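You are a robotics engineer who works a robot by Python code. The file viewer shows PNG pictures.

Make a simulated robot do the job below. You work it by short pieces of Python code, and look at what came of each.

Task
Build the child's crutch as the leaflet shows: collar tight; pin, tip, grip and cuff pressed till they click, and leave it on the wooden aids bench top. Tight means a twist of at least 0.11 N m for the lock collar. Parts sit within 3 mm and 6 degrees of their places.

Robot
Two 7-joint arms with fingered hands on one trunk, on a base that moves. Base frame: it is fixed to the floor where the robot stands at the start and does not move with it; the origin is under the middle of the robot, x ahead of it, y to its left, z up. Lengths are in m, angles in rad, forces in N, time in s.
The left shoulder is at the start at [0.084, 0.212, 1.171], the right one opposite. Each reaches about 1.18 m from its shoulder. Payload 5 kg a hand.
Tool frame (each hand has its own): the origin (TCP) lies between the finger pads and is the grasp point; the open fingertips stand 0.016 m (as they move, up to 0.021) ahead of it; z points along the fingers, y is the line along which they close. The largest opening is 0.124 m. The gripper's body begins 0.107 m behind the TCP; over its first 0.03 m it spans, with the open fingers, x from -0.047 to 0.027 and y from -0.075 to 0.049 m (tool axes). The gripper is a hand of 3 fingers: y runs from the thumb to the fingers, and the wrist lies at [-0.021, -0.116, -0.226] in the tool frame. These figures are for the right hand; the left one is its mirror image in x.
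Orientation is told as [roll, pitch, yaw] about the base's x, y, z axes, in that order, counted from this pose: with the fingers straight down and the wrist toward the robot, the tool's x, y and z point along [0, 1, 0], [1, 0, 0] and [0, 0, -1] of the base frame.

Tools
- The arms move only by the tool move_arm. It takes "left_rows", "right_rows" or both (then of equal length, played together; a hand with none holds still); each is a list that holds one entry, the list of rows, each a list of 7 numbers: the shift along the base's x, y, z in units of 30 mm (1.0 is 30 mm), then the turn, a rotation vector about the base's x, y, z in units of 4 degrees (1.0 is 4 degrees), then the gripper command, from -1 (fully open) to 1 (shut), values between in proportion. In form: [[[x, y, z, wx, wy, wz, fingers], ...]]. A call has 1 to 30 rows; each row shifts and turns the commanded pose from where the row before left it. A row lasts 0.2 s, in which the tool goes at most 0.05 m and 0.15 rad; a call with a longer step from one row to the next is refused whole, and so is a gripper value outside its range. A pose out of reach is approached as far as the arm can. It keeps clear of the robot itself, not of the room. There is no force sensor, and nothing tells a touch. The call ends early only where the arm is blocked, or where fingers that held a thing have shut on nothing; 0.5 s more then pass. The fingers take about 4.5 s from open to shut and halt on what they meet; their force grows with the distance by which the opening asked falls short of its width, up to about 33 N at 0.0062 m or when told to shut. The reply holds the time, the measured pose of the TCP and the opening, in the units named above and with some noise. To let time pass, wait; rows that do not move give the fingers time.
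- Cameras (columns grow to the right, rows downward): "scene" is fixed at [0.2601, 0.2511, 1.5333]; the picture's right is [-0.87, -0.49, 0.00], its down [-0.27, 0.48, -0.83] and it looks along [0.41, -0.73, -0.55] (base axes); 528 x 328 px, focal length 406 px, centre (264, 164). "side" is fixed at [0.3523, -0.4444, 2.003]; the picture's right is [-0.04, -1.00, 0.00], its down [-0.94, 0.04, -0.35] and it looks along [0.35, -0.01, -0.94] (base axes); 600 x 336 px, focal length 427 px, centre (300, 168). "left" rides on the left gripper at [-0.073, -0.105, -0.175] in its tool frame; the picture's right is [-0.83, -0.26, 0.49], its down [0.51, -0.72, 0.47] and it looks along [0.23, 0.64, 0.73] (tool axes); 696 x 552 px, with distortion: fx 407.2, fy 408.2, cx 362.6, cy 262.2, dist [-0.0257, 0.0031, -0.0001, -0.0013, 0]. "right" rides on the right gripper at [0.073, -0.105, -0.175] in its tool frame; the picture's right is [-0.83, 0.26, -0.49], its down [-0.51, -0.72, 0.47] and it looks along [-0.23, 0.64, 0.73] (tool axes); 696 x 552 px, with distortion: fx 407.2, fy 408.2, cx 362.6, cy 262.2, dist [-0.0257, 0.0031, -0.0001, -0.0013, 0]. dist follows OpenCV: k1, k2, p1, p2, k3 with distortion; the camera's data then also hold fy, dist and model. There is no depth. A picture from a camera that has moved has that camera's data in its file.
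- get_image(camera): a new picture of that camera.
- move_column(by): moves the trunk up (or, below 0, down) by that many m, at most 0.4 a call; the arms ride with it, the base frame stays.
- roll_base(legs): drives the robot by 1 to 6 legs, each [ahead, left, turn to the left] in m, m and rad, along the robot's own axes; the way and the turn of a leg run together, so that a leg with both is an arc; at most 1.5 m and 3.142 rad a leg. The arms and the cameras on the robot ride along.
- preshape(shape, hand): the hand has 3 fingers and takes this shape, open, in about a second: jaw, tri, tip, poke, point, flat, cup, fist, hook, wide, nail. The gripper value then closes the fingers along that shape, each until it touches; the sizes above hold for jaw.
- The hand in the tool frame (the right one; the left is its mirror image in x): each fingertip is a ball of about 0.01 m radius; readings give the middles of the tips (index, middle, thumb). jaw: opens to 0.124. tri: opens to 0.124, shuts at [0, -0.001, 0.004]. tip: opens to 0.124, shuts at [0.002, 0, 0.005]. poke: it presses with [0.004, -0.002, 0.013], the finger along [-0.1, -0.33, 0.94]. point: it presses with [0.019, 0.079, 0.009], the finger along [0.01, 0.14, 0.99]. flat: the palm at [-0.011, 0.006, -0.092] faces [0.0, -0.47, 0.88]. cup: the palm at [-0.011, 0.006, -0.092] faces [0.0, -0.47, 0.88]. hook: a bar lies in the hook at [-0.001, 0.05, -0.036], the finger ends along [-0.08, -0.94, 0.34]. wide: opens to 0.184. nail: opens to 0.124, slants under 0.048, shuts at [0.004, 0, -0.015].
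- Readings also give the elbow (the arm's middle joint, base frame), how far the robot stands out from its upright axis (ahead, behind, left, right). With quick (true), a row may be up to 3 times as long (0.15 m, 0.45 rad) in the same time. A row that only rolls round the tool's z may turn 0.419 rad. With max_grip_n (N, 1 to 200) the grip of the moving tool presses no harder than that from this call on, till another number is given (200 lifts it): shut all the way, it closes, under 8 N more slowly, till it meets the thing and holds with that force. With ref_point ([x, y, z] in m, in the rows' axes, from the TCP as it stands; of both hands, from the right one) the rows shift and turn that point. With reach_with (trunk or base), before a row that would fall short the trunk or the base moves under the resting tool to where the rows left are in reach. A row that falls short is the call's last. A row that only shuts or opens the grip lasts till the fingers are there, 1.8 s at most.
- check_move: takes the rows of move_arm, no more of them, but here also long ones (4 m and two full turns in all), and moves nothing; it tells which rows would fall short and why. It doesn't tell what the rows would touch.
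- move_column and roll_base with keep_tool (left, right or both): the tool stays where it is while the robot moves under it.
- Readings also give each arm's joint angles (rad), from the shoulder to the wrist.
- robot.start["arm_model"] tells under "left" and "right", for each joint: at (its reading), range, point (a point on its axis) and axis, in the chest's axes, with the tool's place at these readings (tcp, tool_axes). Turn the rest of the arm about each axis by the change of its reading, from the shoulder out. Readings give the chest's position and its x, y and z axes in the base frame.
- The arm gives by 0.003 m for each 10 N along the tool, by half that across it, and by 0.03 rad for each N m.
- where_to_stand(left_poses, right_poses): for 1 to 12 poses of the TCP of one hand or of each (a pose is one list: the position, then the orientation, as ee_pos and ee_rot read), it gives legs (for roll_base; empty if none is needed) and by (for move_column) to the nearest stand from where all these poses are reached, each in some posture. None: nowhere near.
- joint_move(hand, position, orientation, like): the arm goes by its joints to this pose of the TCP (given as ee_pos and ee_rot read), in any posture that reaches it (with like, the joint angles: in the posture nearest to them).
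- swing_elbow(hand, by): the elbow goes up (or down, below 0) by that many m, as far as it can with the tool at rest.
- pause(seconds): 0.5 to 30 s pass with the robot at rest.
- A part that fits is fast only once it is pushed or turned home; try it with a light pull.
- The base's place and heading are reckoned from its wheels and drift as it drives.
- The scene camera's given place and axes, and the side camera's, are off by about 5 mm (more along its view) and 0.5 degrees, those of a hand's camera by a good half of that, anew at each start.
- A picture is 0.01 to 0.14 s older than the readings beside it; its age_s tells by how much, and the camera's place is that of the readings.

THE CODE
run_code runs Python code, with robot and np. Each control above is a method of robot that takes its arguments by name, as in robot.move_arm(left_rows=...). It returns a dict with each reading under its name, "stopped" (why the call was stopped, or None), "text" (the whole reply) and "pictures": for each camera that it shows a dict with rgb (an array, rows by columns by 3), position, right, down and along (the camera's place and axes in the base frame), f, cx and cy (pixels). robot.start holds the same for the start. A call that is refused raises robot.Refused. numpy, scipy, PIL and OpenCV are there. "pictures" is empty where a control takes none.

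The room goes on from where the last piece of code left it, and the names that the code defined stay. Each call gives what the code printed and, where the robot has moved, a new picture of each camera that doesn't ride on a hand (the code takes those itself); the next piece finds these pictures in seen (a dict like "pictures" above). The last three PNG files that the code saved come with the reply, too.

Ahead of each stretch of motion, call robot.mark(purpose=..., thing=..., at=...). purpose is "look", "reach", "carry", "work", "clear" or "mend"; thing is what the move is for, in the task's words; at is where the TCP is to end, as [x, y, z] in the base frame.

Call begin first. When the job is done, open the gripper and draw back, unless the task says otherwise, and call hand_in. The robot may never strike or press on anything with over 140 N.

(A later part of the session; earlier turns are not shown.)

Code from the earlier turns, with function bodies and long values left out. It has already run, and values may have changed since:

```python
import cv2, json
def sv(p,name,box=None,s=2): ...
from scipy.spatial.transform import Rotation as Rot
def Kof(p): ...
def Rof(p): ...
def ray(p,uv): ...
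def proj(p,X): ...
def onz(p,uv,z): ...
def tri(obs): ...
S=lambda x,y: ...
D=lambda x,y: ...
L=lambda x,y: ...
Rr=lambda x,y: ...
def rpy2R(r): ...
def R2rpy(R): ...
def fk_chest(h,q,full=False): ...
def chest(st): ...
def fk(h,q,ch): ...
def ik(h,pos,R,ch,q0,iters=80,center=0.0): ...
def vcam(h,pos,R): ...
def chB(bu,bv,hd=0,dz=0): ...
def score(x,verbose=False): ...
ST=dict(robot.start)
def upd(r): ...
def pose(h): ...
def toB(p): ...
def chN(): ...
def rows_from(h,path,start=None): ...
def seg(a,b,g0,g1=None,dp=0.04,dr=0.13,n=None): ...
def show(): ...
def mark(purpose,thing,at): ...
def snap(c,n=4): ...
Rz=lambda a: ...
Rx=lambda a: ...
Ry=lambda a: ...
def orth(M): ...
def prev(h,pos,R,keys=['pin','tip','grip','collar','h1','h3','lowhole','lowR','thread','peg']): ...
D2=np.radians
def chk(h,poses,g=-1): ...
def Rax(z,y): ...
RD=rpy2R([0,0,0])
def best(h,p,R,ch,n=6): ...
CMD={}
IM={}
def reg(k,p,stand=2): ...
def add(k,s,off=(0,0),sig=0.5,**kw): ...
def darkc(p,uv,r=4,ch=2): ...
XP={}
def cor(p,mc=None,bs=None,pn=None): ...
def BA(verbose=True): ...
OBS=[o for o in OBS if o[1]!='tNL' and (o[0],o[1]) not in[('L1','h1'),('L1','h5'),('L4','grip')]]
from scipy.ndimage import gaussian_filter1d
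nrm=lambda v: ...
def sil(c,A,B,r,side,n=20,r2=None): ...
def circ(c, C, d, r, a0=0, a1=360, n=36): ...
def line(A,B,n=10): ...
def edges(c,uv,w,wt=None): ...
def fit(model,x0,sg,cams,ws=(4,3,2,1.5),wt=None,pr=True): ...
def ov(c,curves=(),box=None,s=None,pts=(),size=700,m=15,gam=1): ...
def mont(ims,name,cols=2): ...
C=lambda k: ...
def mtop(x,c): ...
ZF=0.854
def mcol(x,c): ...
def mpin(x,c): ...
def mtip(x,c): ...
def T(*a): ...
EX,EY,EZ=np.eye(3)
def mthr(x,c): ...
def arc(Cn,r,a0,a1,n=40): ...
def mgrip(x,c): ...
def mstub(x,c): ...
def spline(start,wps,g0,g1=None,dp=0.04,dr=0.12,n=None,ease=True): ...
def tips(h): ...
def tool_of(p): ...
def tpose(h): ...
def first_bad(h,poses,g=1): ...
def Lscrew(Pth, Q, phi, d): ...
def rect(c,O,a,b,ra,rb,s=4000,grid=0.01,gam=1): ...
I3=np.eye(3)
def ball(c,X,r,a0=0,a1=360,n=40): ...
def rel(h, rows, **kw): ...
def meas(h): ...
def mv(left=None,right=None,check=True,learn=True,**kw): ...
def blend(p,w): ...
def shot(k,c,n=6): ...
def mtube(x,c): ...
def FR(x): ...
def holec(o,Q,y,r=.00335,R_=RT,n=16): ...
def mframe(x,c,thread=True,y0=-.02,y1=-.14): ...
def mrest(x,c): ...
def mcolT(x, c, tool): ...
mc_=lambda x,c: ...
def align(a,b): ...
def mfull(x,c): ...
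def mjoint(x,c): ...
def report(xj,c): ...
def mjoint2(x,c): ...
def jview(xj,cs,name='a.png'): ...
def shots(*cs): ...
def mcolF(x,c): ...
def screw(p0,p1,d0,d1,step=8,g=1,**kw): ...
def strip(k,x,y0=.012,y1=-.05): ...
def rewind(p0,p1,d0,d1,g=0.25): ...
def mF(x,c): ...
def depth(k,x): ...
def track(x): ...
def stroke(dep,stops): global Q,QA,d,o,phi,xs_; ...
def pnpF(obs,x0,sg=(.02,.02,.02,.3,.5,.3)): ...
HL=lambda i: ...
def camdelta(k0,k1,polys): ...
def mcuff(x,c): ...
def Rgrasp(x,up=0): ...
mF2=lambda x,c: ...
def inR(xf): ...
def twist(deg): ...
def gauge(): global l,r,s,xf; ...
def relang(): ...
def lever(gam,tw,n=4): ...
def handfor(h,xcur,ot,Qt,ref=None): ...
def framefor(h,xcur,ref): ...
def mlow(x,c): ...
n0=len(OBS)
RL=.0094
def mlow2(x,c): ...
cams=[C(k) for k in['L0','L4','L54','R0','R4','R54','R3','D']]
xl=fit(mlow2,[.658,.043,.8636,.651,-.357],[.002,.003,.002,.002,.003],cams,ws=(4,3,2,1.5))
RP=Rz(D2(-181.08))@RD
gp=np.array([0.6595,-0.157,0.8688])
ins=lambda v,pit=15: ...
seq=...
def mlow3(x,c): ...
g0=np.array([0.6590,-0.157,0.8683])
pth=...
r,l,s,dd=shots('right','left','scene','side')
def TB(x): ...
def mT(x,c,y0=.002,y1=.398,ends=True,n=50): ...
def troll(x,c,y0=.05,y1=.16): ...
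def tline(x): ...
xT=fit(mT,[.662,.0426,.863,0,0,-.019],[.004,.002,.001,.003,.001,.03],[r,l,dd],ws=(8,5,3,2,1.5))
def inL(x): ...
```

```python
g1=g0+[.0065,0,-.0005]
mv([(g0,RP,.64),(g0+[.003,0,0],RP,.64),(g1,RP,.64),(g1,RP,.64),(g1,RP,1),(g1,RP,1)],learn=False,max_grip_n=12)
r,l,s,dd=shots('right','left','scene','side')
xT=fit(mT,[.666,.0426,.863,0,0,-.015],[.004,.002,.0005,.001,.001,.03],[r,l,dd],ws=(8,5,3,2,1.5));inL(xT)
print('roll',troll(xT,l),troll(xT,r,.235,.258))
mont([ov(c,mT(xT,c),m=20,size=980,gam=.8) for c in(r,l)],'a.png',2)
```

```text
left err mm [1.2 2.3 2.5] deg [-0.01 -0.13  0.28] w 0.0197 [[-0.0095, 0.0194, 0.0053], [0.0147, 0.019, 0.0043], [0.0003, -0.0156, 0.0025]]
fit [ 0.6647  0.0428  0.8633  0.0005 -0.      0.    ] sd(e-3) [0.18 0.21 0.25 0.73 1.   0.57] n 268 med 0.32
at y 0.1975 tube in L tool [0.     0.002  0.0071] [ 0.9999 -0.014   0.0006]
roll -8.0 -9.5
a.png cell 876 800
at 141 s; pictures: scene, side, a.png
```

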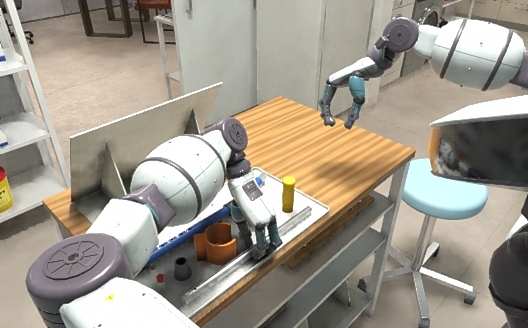

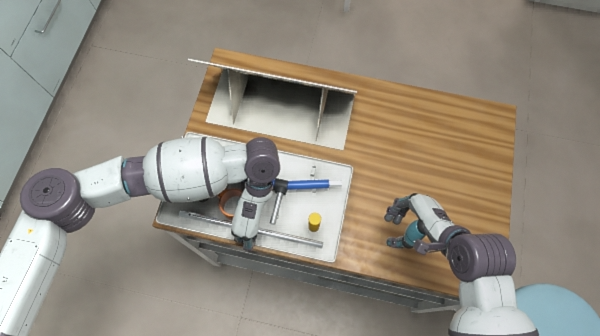

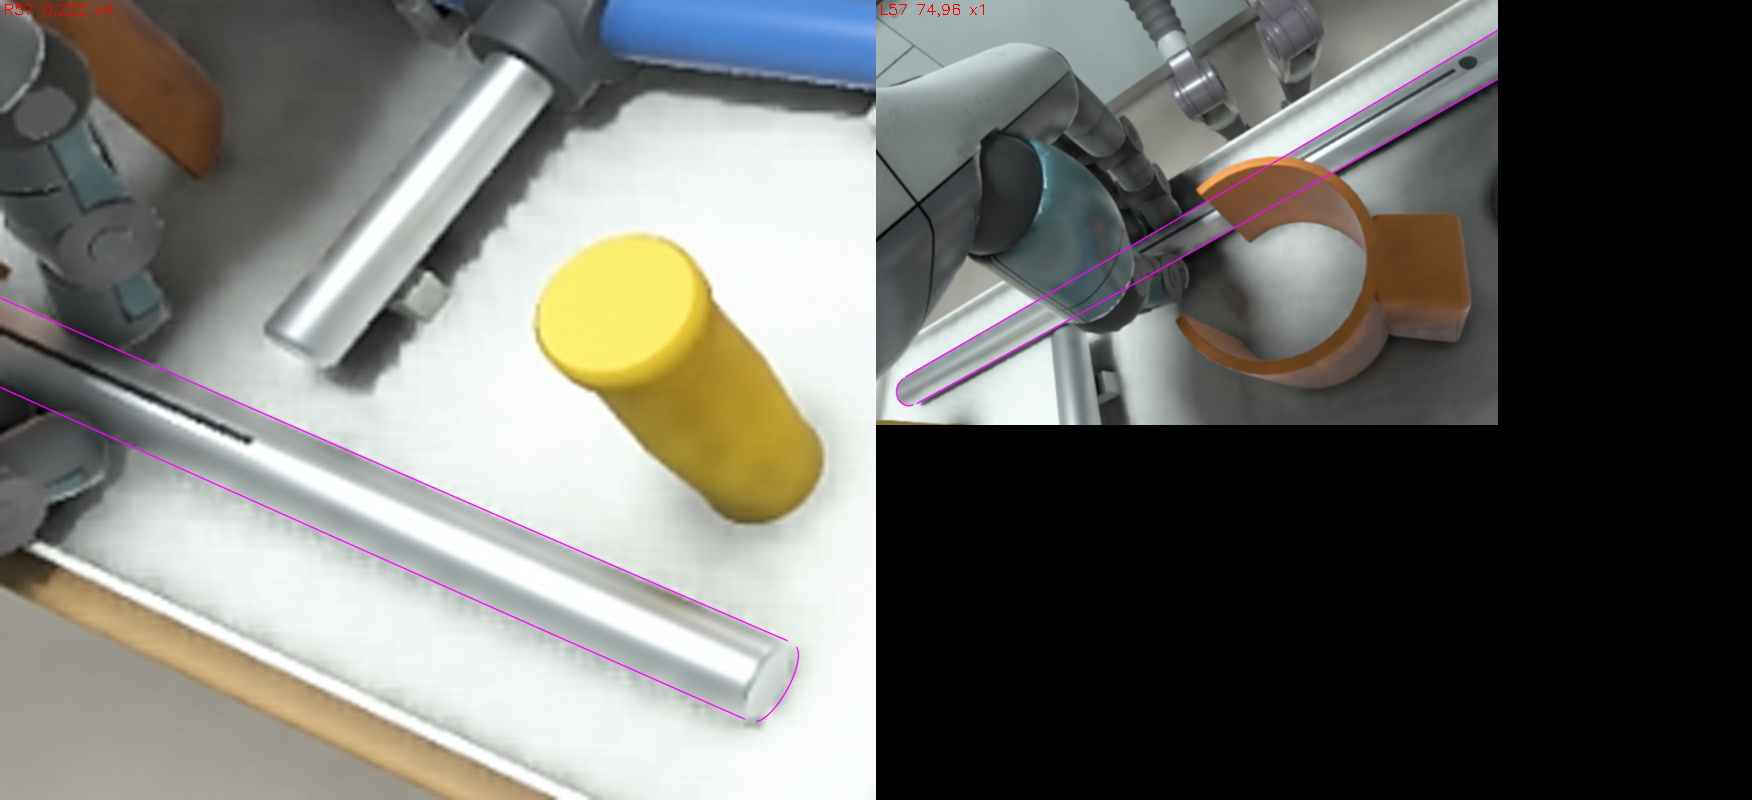

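```python
mark('carry','lower tube',[.801,.28,.883])
refL=meas('left')
def tubefor(x,ref):
    o_,Q_=TB(x);p,R=meas('left');M=R@ref[1].T;return np.r_[p+M@(o_-ref[0]),Rot.from_matrix(M@Q_@TB.base.T).as_rotvec()]
mv([(g1+[-.004*min(1,z/.03),0,z],RP,1) for z in(.004,.009,.016,.024,.032)],learn=False)
r,l,s,dd=shots('right','left','scene','side')
xT=fit(mT,tubefor(xT,refL),[.004,.002,.004,.02,.001,.03],[r,l,s,dd],ws=(10,6,3,2,1.5));inL(xT);print('roll',troll(xT,l))
mont([ov(c,mT(xT,c),m=20,size=980,gam=.8) for c in(r,l)],'a.png',2)
```

```text
left err mm [1.8 0.6 2. ] deg [-0.08 -0.17  0.27] w 0.0193 [[-0.0093, 0.0192, 0.004], [0.0157, 0.0189, 0.0039], [0.0003, -0.0156, 0.0025]]
fit [ 0.6635  0.0435  0.8943 -0.0024 -0.0008 -0.0107] sd(e-3) [0.18 0.2  0.3  1.1  1.   0.64] n 376 med 0.4
at y 0.1999 tube in L tool [0.     0.0019 0.0071] [ 1.     -0.0034 -0.001 ]
roll -10.5
a.png cell 816 856
at 143 s; pictures: scene, side, a.png
```

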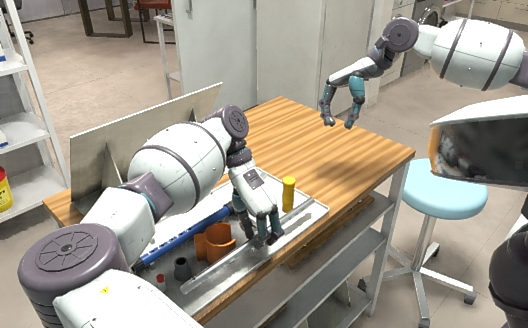

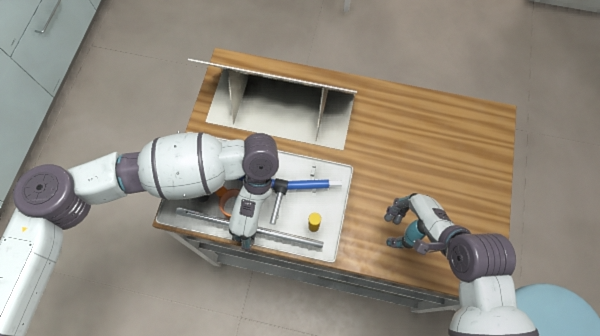

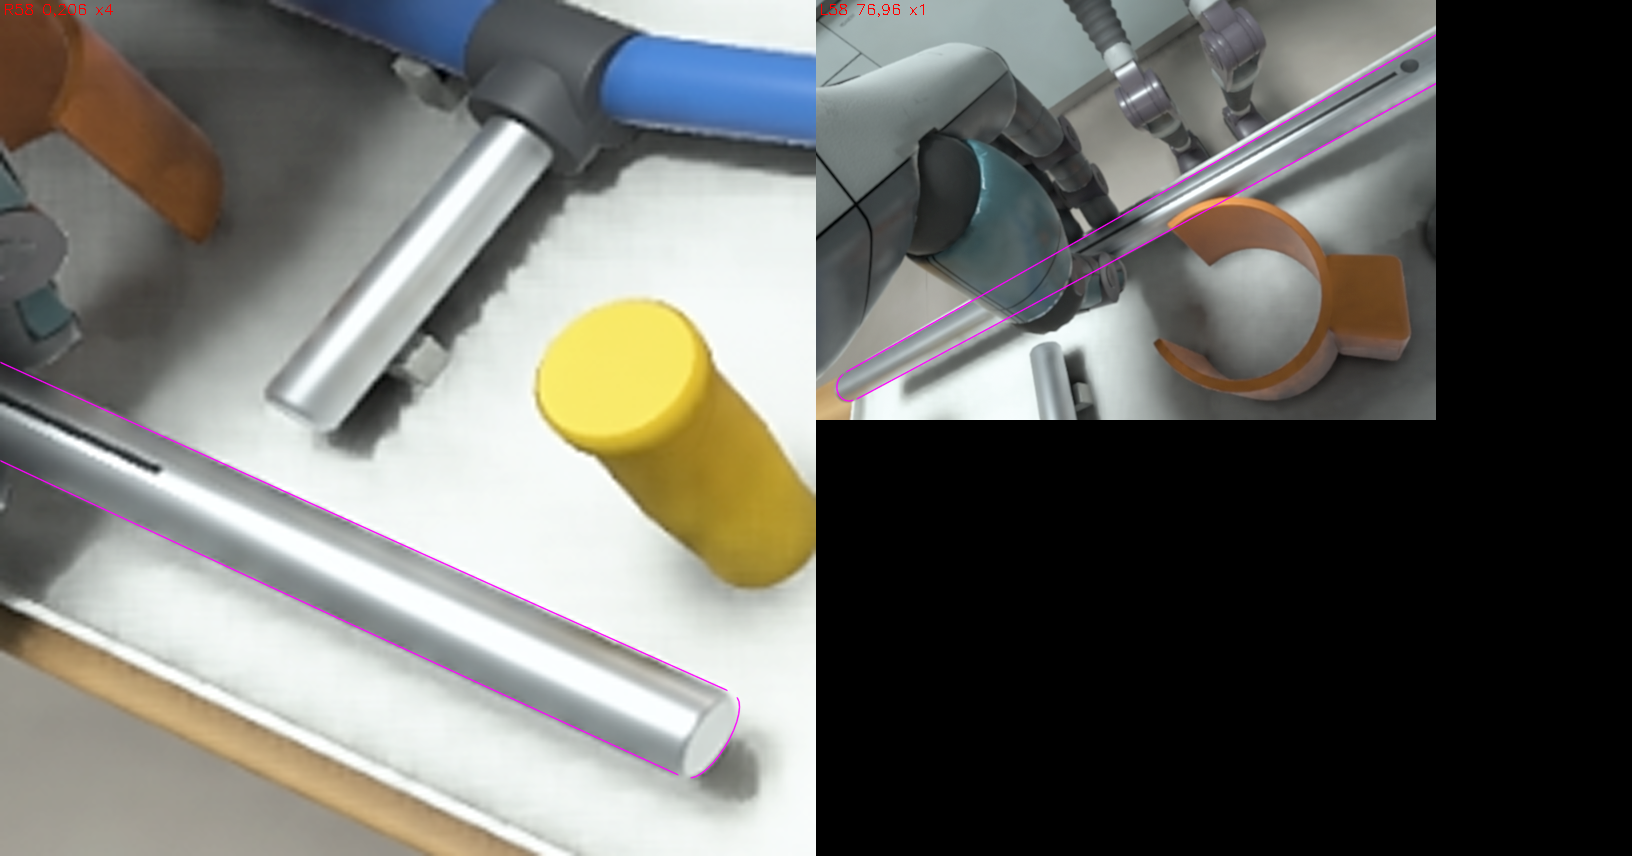

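```python
def setroll(x,deg): o_,Q_=TB(x);return np.r_[o_,Rot.from_matrix(Q_@Ry(D2(deg))@TB.base.T).as_rotvec()]
xT=setroll(xT,-10.5);refL=meas('left');oq=TB(xT);TinL=(refL[1].T@(oq[0]-refL[0]),refL[1].T@oq[1])
wp=[(np.array([.66,-.15,.965]),RP),(np.array([.68,-.06,.995]),Rz(D2(-135))@RD),(np.array([.72,.03,.995]),Rz(D2(-70))@RD),(np.array([.76,.085,.985]),Rz(D2(-15))@Ry(D2(8))@RD)]
pth=spline(CMD['left'],wp,1,dp=.03,dr=.128);print(len(pth))
mv(pth)
TB.base=I3
def tubenow(): p,R=meas('left');return np.r_[p+R@TinL[0],Rot.from_matrix(R@TinL[1]).as_rotvec()]
r,l,s,dd=shots('right','left','scene','side')
xT=fit(mT,tubenow(),[.004,.002,.004,.02,.001,.03],[l,s,dd],ws=(12,8,5,3,2,1.5));inL(xT);print('roll',troll(xT,l))
mont([ov(c,mT(xT,c)+tline(xT),m=20,size=980,gam=.8) for c in(l,s)],'a.png',2)
```

```text
29
left err mm [1.3 0.2 0.7] deg [-0.22 -0.07  0.12] w 0.0189 [[-0.0089, 0.0172, 0.0033], [0.0161, 0.0192, 0.0049], [0.0004, -0.0146, 0.0027]]
fit [ 0.7155 -0.1067  0.9854 -0.0442 -0.0474 -0.2373] sd(e-3) [0.27 0.38 0.59 1.82 1.   0.83] n 314 med 0.38
at y 0.1972 tube in L tool [-0.0003  0.0019  0.0077] [ 0.9992 -0.0164  0.0373]
roll 2.0
a.png cell 968 540
at 149 s; pictures: scene, side, a.png
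```

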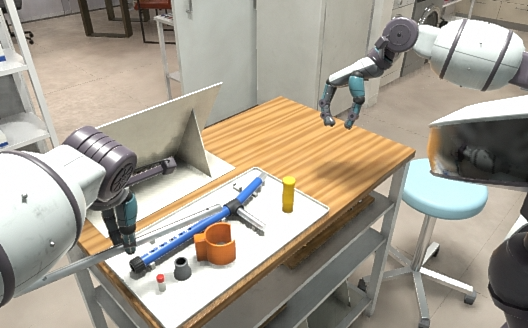

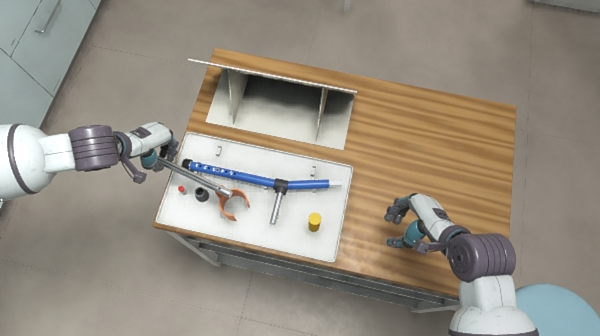

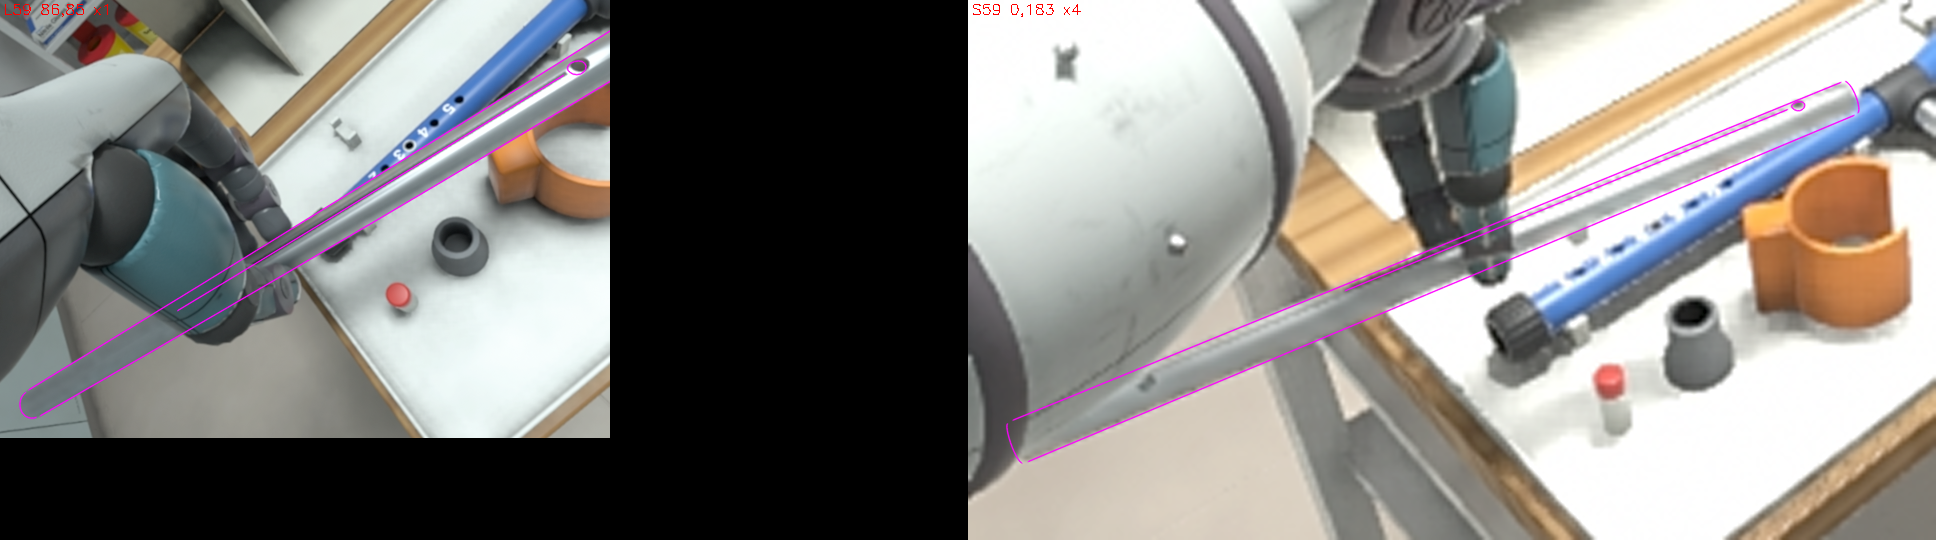

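```python
def edgepix(k,x,ys=((.03,.06),(.14,.17),(.33,.39))):
    c=C(k);o_,Q_=TB(x);out=[]
    for y0,y1 in ys:
        for s_ in(1,-1):
            uv=proj(c,sil(c,o_+Q_[:,1]*y0,o_+Q_[:,1]*y1,RL,s_,20));q,N,ok=edges(c,uv,4);out.append(np.median(((q-uv)*N).sum(1)[ok]) if ok.sum()>3 else np.nan)
    return np.round(out,2)
k1=l['key'];e1=edgepix(k1,xT)
upd(robot.pause(seconds=2.0))
r,l,s,dd=shots('right','left','scene','side')
for kk in['position','right','down','along']: IM[l['key']][kk]=IM[k1][kk]
print(e1,edgepix(l['key'],xT),ST['left_fingertips'],ST['left_gripper_width'])
mont([ov(C(k),box=(300,270,440,410),s=4,gam=.7) for k in['L58',k1,l['key']]],'a.png',3)
```

```text
[ 0.94 -0.62  0.87 -0.62  0.   -0.12] [ 1.87 -2.12  0.94 -1.75  3.62  3.5 ] [[-0.0089, 0.0172, 0.0033], [0.0161, 0.0192, 0.0049], [0.0004, -0.0146, 0.0027]] 0.0181
a.png cell 560 560
at 151 s; pictures: scene, side, a.png
```

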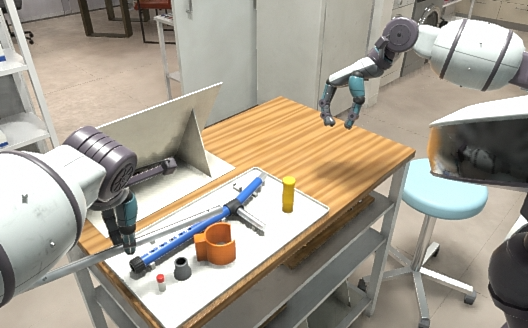

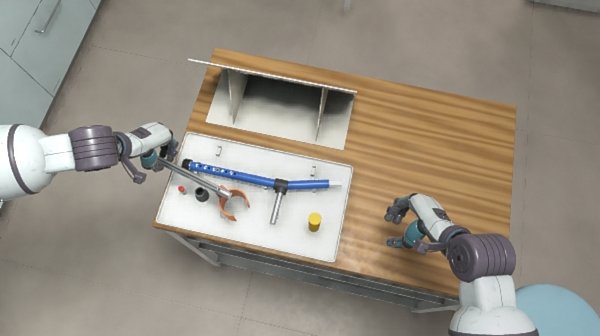

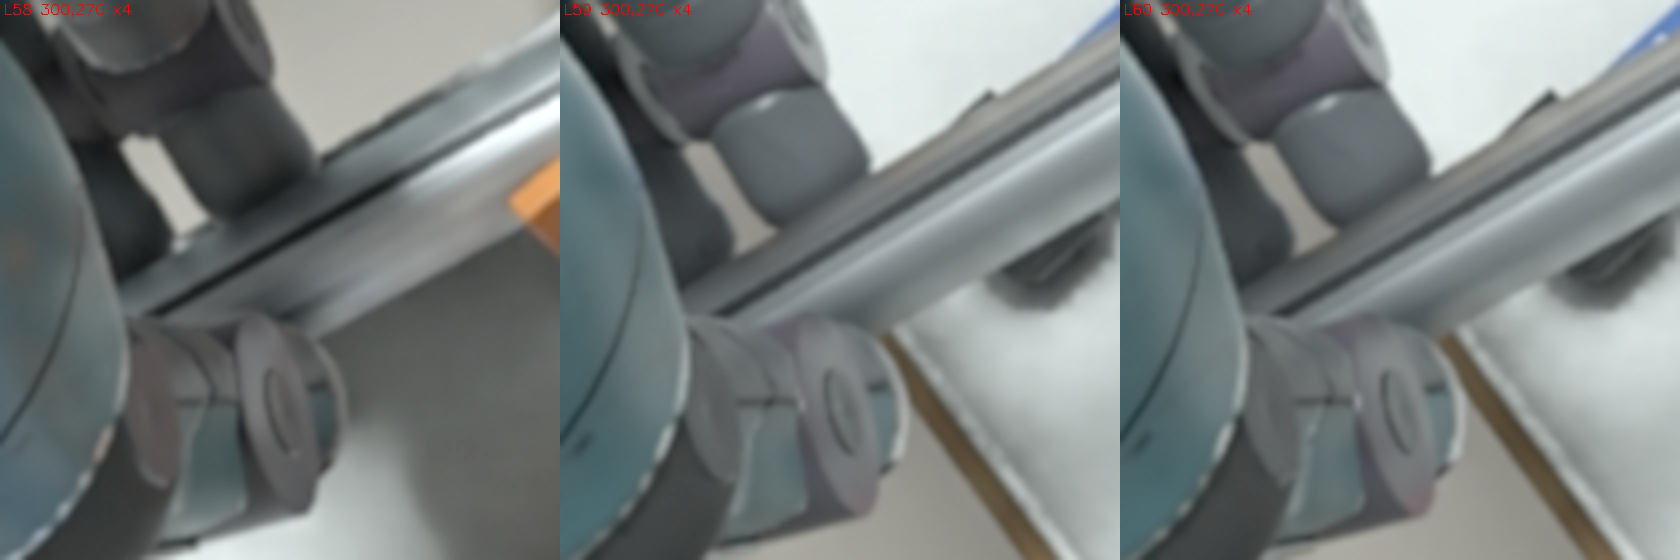

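```python
l=C(l['key'])
xT=fit(mT,xT,[.004,.002,.004,.02,.001,.03],[l,s,dd],ws=(8,5,3,2,1.5));inL(xT);print('roll',troll(xT,l))
mont([ov(C('R12'),box=(220,180,280,250),s=7),ov(C('R10'),box=(220,230,280,300),s=7),ov(C('L3'),box=(505,215,560,265),s=8),ov(C('R4'),box=(245,150,305,200),s=8),ov(C('L4'),box=(480,135,540,185),s=8),ov(C('L3'),box=(560,55,620,105),s=8)],'a.png',3)
```

```text
fit [ 0.7129 -0.1057  0.9842 -0.0399 -0.0474 -0.2517] sd(e-3) [0.28 0.37 0.62 1.86 1.   0.84] n 310 med 0.46
at y 0.1968 tube in L tool [-0.0003  0.0021  0.008 ] [ 0.9994 -0.0054  0.0332]
roll 2.0
a.png cell 480 490
at 151 s; pictures: a.png
```

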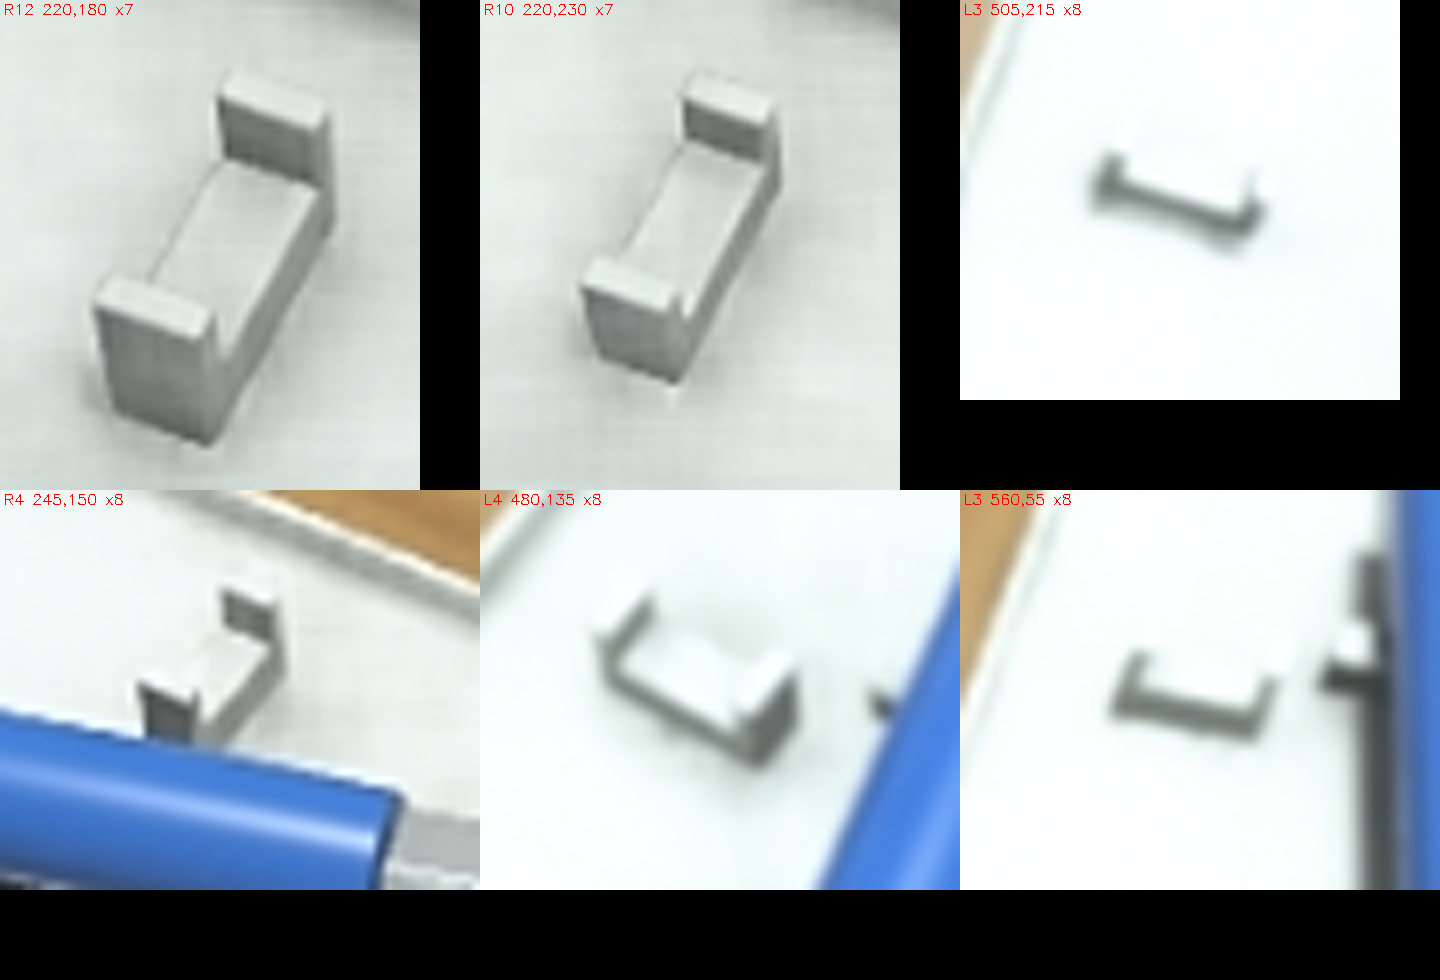

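```python
def onp(c,uv,ax,val):
    o_,v=ray(c,uv);return o_+v*(val-o_[ax])/v[ax]
for k,off,sc,ox,oy,pp in[('R12',(220,180),7,0,0,[(210,445),(203,338),(318,128),(320,190),(335,215)]),('R10',(220,230),7,480,0,[(678,384),(668,310),(765,125),(765,163),(781,185)])]:
    c=C(k);uv=[(np.array(p)-[ox,oy])/sc+off for p in pp];a=onz(c,uv[0],ZF);print(k,a,[onp(c,u,1,a[1]) for u in uv[1:4]],onz(c,uv[4],ZF))
print(onz(C('L4'),(480+(757-480)/8,135+(772-490)/8),ZF),onz(C('L4'),(480+(605-480)/8,135+(685-490)/8),ZF),onz(C('R4'),(245+288/8,150+(672-490)/8),ZF))
xT=setroll(xT,2)
def setTinL(x):
    global TinL
    ref=meas('left');oq=TB(x);TinL=(ref[1].T@(oq[0]-ref[0]),ref[1].T@oq[1])
def Lfor(o_,Q_): R=Q_@TinL[1].T;return np.array(o_)-R@TinL[0],R
setTinL(xT)
```

```text
R12 [ 0.8524 -0.0103  0.854 ] [array([ 0.8537, -0.0103,  0.8699]), array([ 0.8779, -0.0103,  0.8703]), array([ 0.8775, -0.0103,  0.8614])] [ 0.8801 -0.0104  0.854 ]
R10 [ 0.8527 -0.0117  0.854 ] [array([ 0.8534, -0.0117,  0.8708]), array([ 0.8777, -0.0117,  0.8705]), array([ 0.8768, -0.0117,  0.8636])] [ 0.8796 -0.0119  0.854 ]
[ 0.8524 -0.2829  0.854 ] [ 0.8793 -0.2833  0.854 ] [ 0.8793 -0.292   0.854 ]
at 151 s; pictures: none, as the robot has not moved
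```

```python
oT=np.array([.8662,-.325,.8714])
mark('mend','lower tube',Lfor(oT,I3)[0])
pth=spline(CMD['left'],[Lfor(oT+[-.004,.035,.065],I3),Lfor(oT+[0,0,.016],I3)],1,dp=.035);print(len(pth))
mv(pth)
r,l,s,dd=shots('right','left','scene','side')
xT=fit(mT,tubenow(),[.004,.002,.004,.02,.001,.03],[r,l,s,dd],ws=(12,8,5,3,2,1.5));inL(xT);print('roll',troll(xT,l))
mont([ov(c,mT(xT,c)+tline(xT),m=20,size=980,gam=.8) for c in(l,r)],'a.png',2)
```

```text
9
left err mm [0.5 0.9 1.5] deg [-0.21  0.17 -0.07] w 0.0172 [[-0.0089, 0.0172, 0.0033], [0.0161, 0.0192, 0.0049], [0.0004, -0.0146, 0.0027]]
fit [ 0.8606 -0.3251  0.8943 -0.0137  0.003  -0.0237] sd(e-3) [0.24 0.25 0.5  1.28 1.   0.65] n 413 med 0.35
at y 0.1978 tube in L tool [-0.0002  0.0003  0.0055] [0.999  0.0183 0.0396]
roll 0.0
a.png cell 846 465
at 153 s; pictures: scene, side, a.png
```

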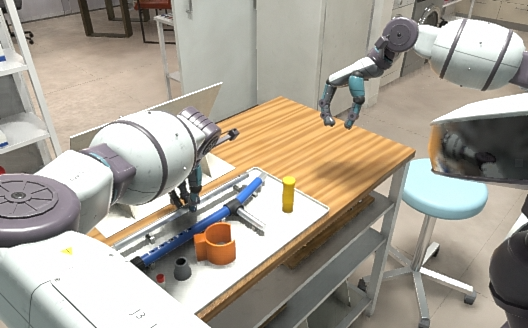

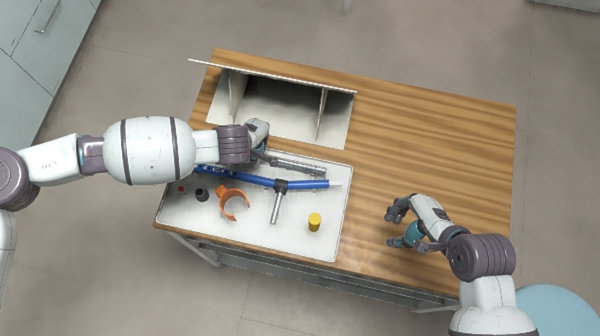

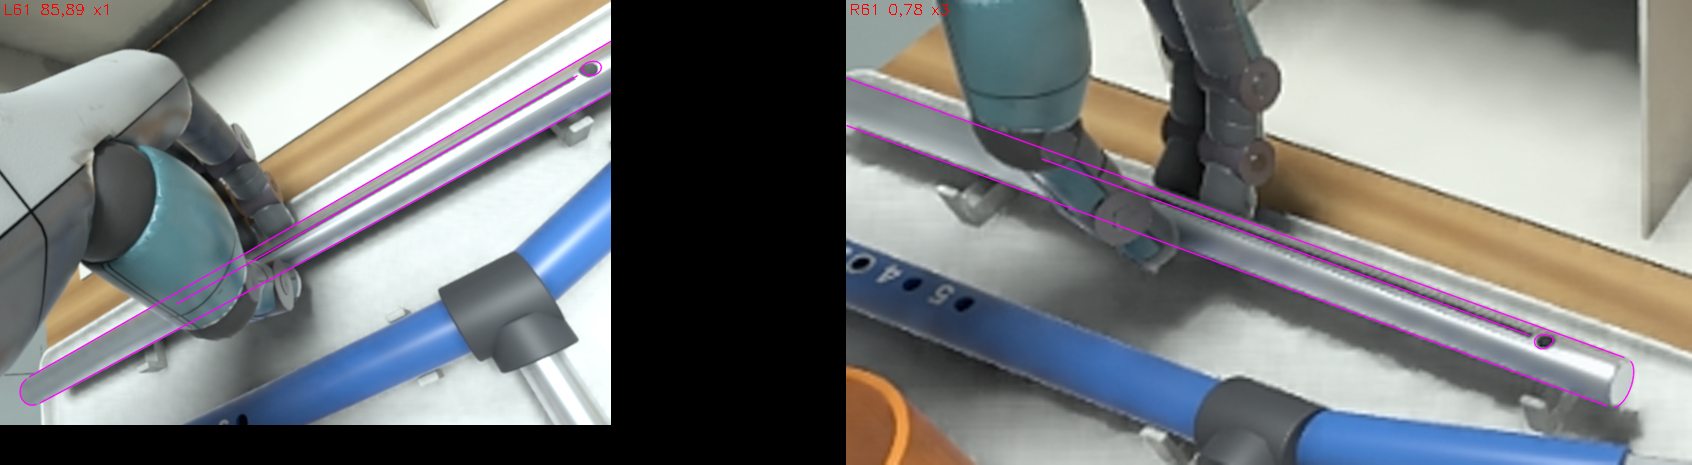

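```python
setTinL(xT);t=Lfor(oT+[0,0,.001],I3)
mv(spline(CMD['left'],[Lfor(oT+[0,0,.012],I3),t],1,n=5)+[(*t,1),(*t,0.55)],learn=False)
r,l,s,dd=shots('right','left','scene','side')
xT=fit(mT,np.r_[oT,0,0,0],[.002,.002,.001,.002,.001,.005],[r,l,s,dd],ws=(8,5,3,2,1.5));inL(xT);print('roll',troll(xT,l),troll(xT,r))
mont([ov(c,mT(xT,c)+tline(xT),m=20,size=980,gam=.8) for c in(l,r)],'a.png',2)
```

```text
left err mm [1.8 1.3 1.9] deg [ 0.15 -0.06 -0.08] w 0.0285 [[-0.0077, 0.022, 0.0054], [0.0171, 0.0238, 0.0062], [0.0003, -0.0232, 0.0032]]
fit [ 0.8663 -0.323   0.8729  0.0033 -0.     -0.0012] sd(e-3) [0.21 0.28 0.43 1.05 1.   0.58] n 398 med 0.46
at y 0.1971 tube in L tool [-0.0002 -0.001   0.0065] [0.9991 0.018  0.039 ]
roll -1.0 -1.5000000000000002
a.png cell 855 456
at 156 s; pictures: scene, side, a.png
```

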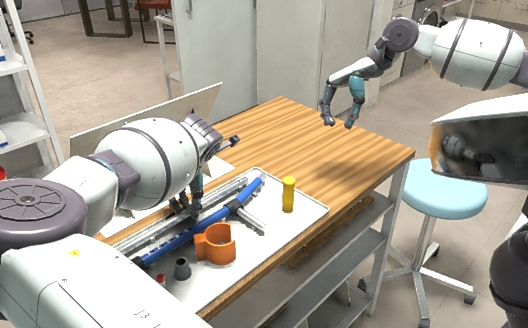

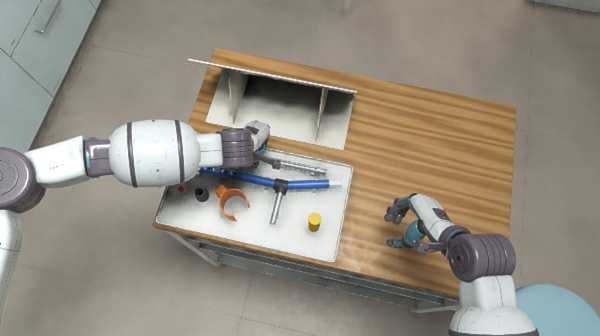

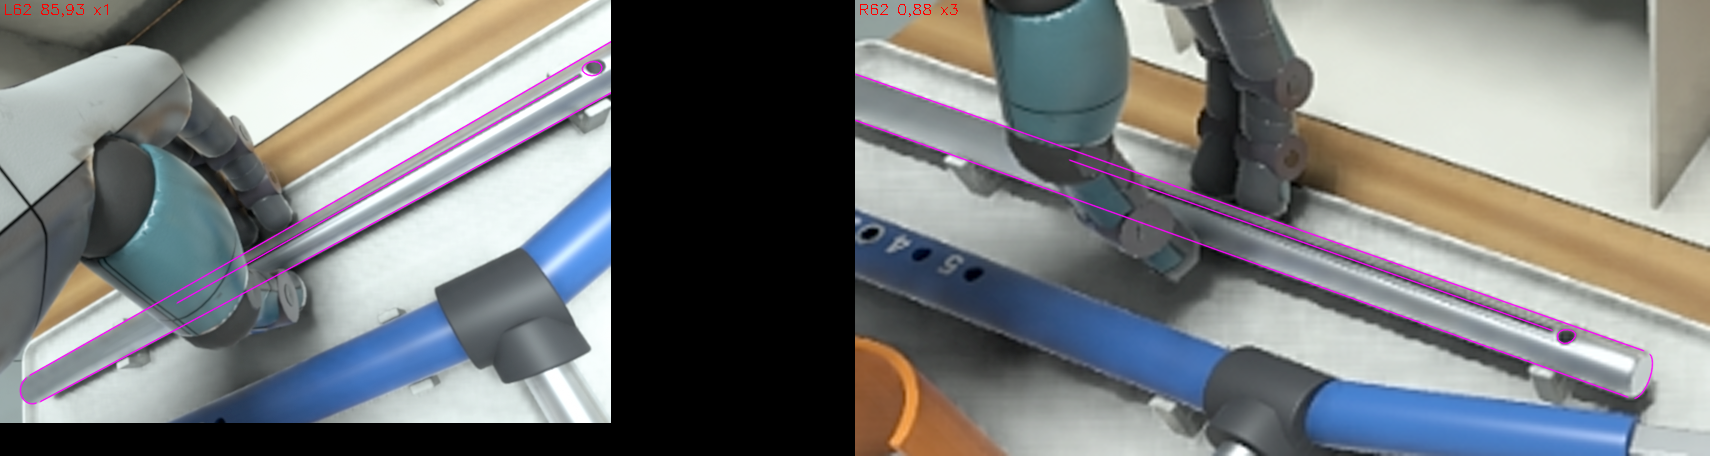

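```python
CMD['left']=(CMD['left'][0]+[.00135,.00075,.0015],CMD['left'][1])
xT=setroll(xT,-1.2);o_,Q_=TB(xT);RG=Ry(D2(5))@RD
t=(np.array([.8663,o_[1]+.201,.873])-RG@np.array([0,.0005,.0025]),RG)
mv([(*seg(CMD['left'],t,0,n=2)[0][:2],.55),(*t,.55),(*t,1),(*t,1)],learn=False,max_grip_n=14)
l,=shots('left');xT=fit(mT,xT,[.001,.002,.001,.002,.001,.003],[l],ws=(4,3,2,1.5));inL(xT);setTinL(xT);kg=l['key']
mark('carry','lower tube',[.801,.28,.881])
pth=[(t[0]+[0,0,z],RG,1) for z in(.005,.013)];a=pth[-1][:2]
mv(pth+spline(a,[(t[0]+[0,.01,.035],RG),(t[0]+[-.008,.19,.05],RG)],1,dp=.03))
r,l,s,dd=shots('right','left','scene','side')
xT=fit(mT,tubenow(),[.004,.002,.004,.02,.001,.03],[r,l,s,dd],ws=(12,8,5,3,2,1.5));inL(xT);print('roll',troll(xT,l))
mont([ov(c,mT(xT,c)+tline(xT),m=20,size=980,gam=.8) for c in(l,s)]+[ov(C(k),box=(300,270,440,410),s=4,gam=.7) for k in[kg,l['key']]],'a.png',2)
```

```text
left err mm [-0.  -0.6 -0. ] deg [-0.18  0.19  0.21] w 0.0111 [[-0.009, 0.0139, 0.0065], [0.0146, 0.0162, 0.0056], [0.0004, -0.0173, 0.003]]
fit [ 0.8642 -0.3259  0.8734  0.0033 -0.0209 -0.0006] sd(e-3) [0.34 1.13 0.65 1.69 1.   0.88] n 99 med 0.3
at y 0.2033 tube in L tool [ 0.     -0.0016  0.0016] [ 1.      0.0036 -0.0068]
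left err mm [ 0.7  0.1 -1.2] deg [-0.17  0.19  0.09] w 0.0119 [[-0.0091, 0.0131, 0.0053], [0.0156, 0.0161, 0.0055], [0.0004, -0.0173, 0.003]]
fit [ 0.854  -0.1336  0.925  -0.0077 -0.0209 -0.0133] sd(e-3) [0.19 0.26 0.34 0.88 1.   0.54] n 369 med 0.33
at y 0.2017 tube in L tool [ 0.     -0.0019  0.001 ] [0.9999 0.0152 0.0033]
roll -2.0
a.png cell 860 568
at 161 s; pictures: scene, side, a.png
```

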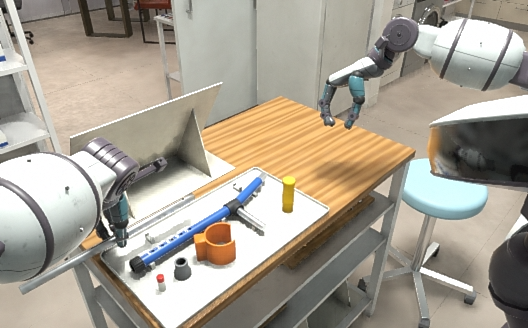

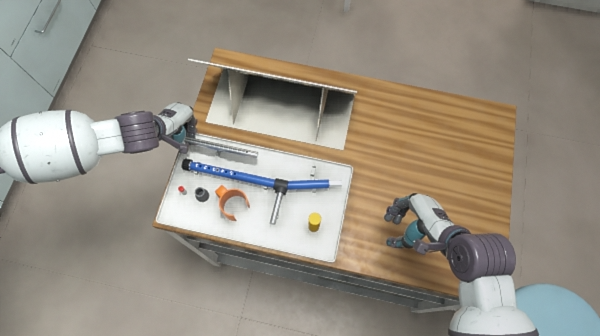

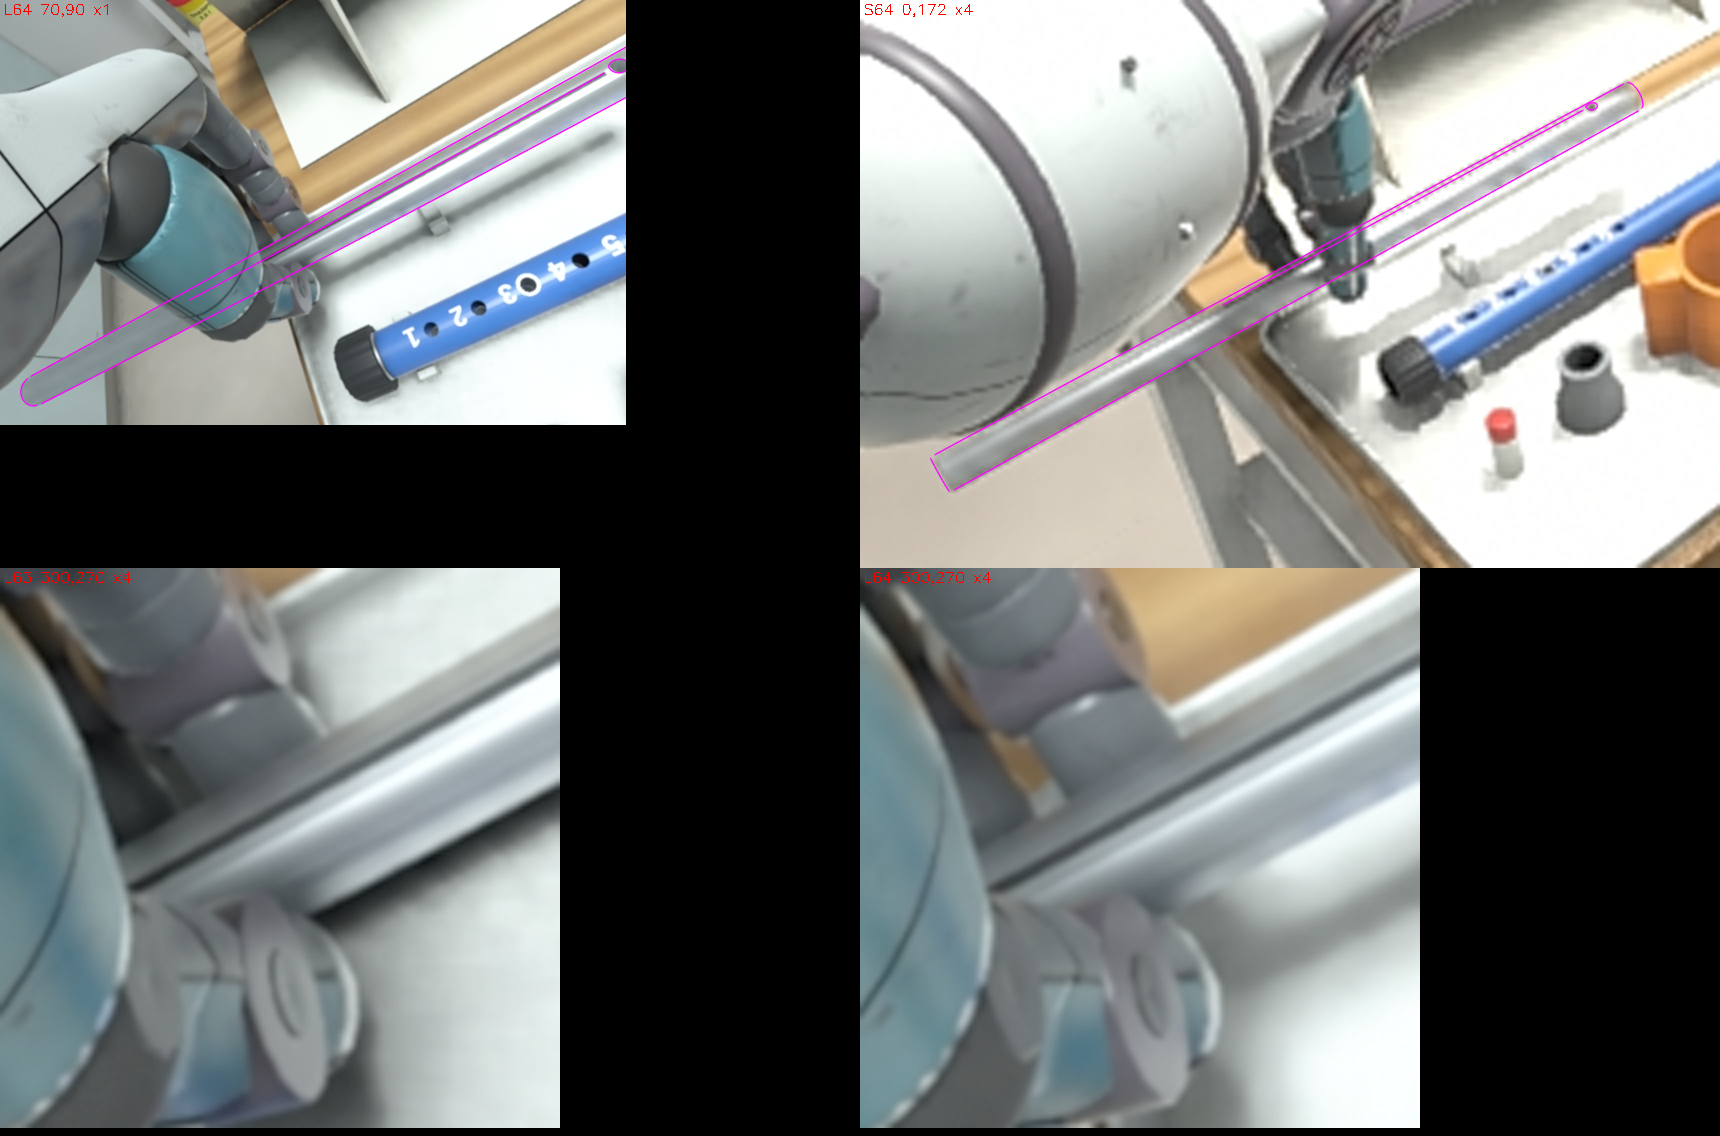

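```python
xT=setroll(xT,-2);setTinL(xT)
oF,QF=np.array([.8015,.0683,.8775]),Rz(-.003)
RF=Ry(D2(10))@Rx(D2(20))@RD;gf=np.array([0.801,-0.098,0.8775])-RF@np.array([-0.002,-0.0015,0.004])
lp=spline(CMD['left'],[Lfor(oF+[.02,.0,.04],QF),Lfor(oF+[.004,.026,.012],QF),Lfor(oF+[0,.02,0],QF)],1,dp=.022)
rp=spline(CMD['right'],[(gf+[-.015,-.09,.12],RF),(gf+[0,-.008,.05],RF),(gf,RF)],0.42,0.38,dp=.04)
print(len(lp),len(rp))
mv(lp,rp+[(gf,RF,.38),(gf,RF,1)],max_grip_n=14)
def mFc(x,c):
    o,Q=FR(x);f=lambda y:o+Q[:,1]*y
    cs=mframe(x,c,False,y0=-.025,y1=-.14)+[sil(c,f(-.013),f(.003),.0166,s_,10) for s_ in(1,-1)]
    return cs
r,l,s,dd=shots('right','left','scene','side')
xf=fit(mFc,np.r_[oF,0,0,0],[.002,.002,.001,.002,.02,.01],[r,s],ws=(5,3,2,1.5))
mTs=lambda x,c:mT(x,c,y1=.03,n=20) if c['name']=='right' else mT(x,c,y1=.12,n=25) if c['name']=='scene' else mT(x,c)
xT=fit(mTs,tubenow(),[.004,.003,.004,.02,.001,.03],[r,l,s],ws=(12,8,5,3,2,1.5));inL(xT);print('roll',troll(xT,l))
def iview():
    mont([ov(r,mFc(xf,r)+mTs(xT,r),box=(0,160,160,320),s=4,gam=.7),ov(s,mFc(xf,s)+mTs(xT,s),box=(90,235,170,315),s=8),ov(l,mTs(xT,l)+mFc(xf,l),box=(536,100,696,260),s=4)],'a.png',3)
iview()
```

```text
14 15
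left err mm [ 0.3 -0.5  0.9] deg [-0.04  0.24  0.1 ] w 0.0119 [[-0.0091, 0.0131, 0.0053], [0.0156, 0.0161, 0.0055], [0.0004, -0.0173, 0.003]]
right err mm [ 0.1  0.1 -0.4] deg [ 0.11  0.08 -0.1 ] w 0.0208 [[0.008, 0.0173, 0.0052], [-0.0156, 0.018, 0.0053], [-0.0001, -0.0231, 0.003]]
fit [ 0.8007  0.0679  0.8775 -0.0008 -0.     -0.0048] sd(e-3) [0.14 0.1  0.26 1.88 7.68 1.33] n 314 med 0.38
fit [0.803  0.0887 0.8776 0.0008 0.0042 0.001 ] sd(e-3) [0.18 0.38 0.46 1.19 1.   0.53] n 193 med 0.3
at y 0.2008 tube in L tool [ 0.     -0.0015  0.0016] [0.9999 0.0128 0.0023]
roll -0.5
a.png cell 640 640
at 166 s; pictures: scene, side, a.png
```

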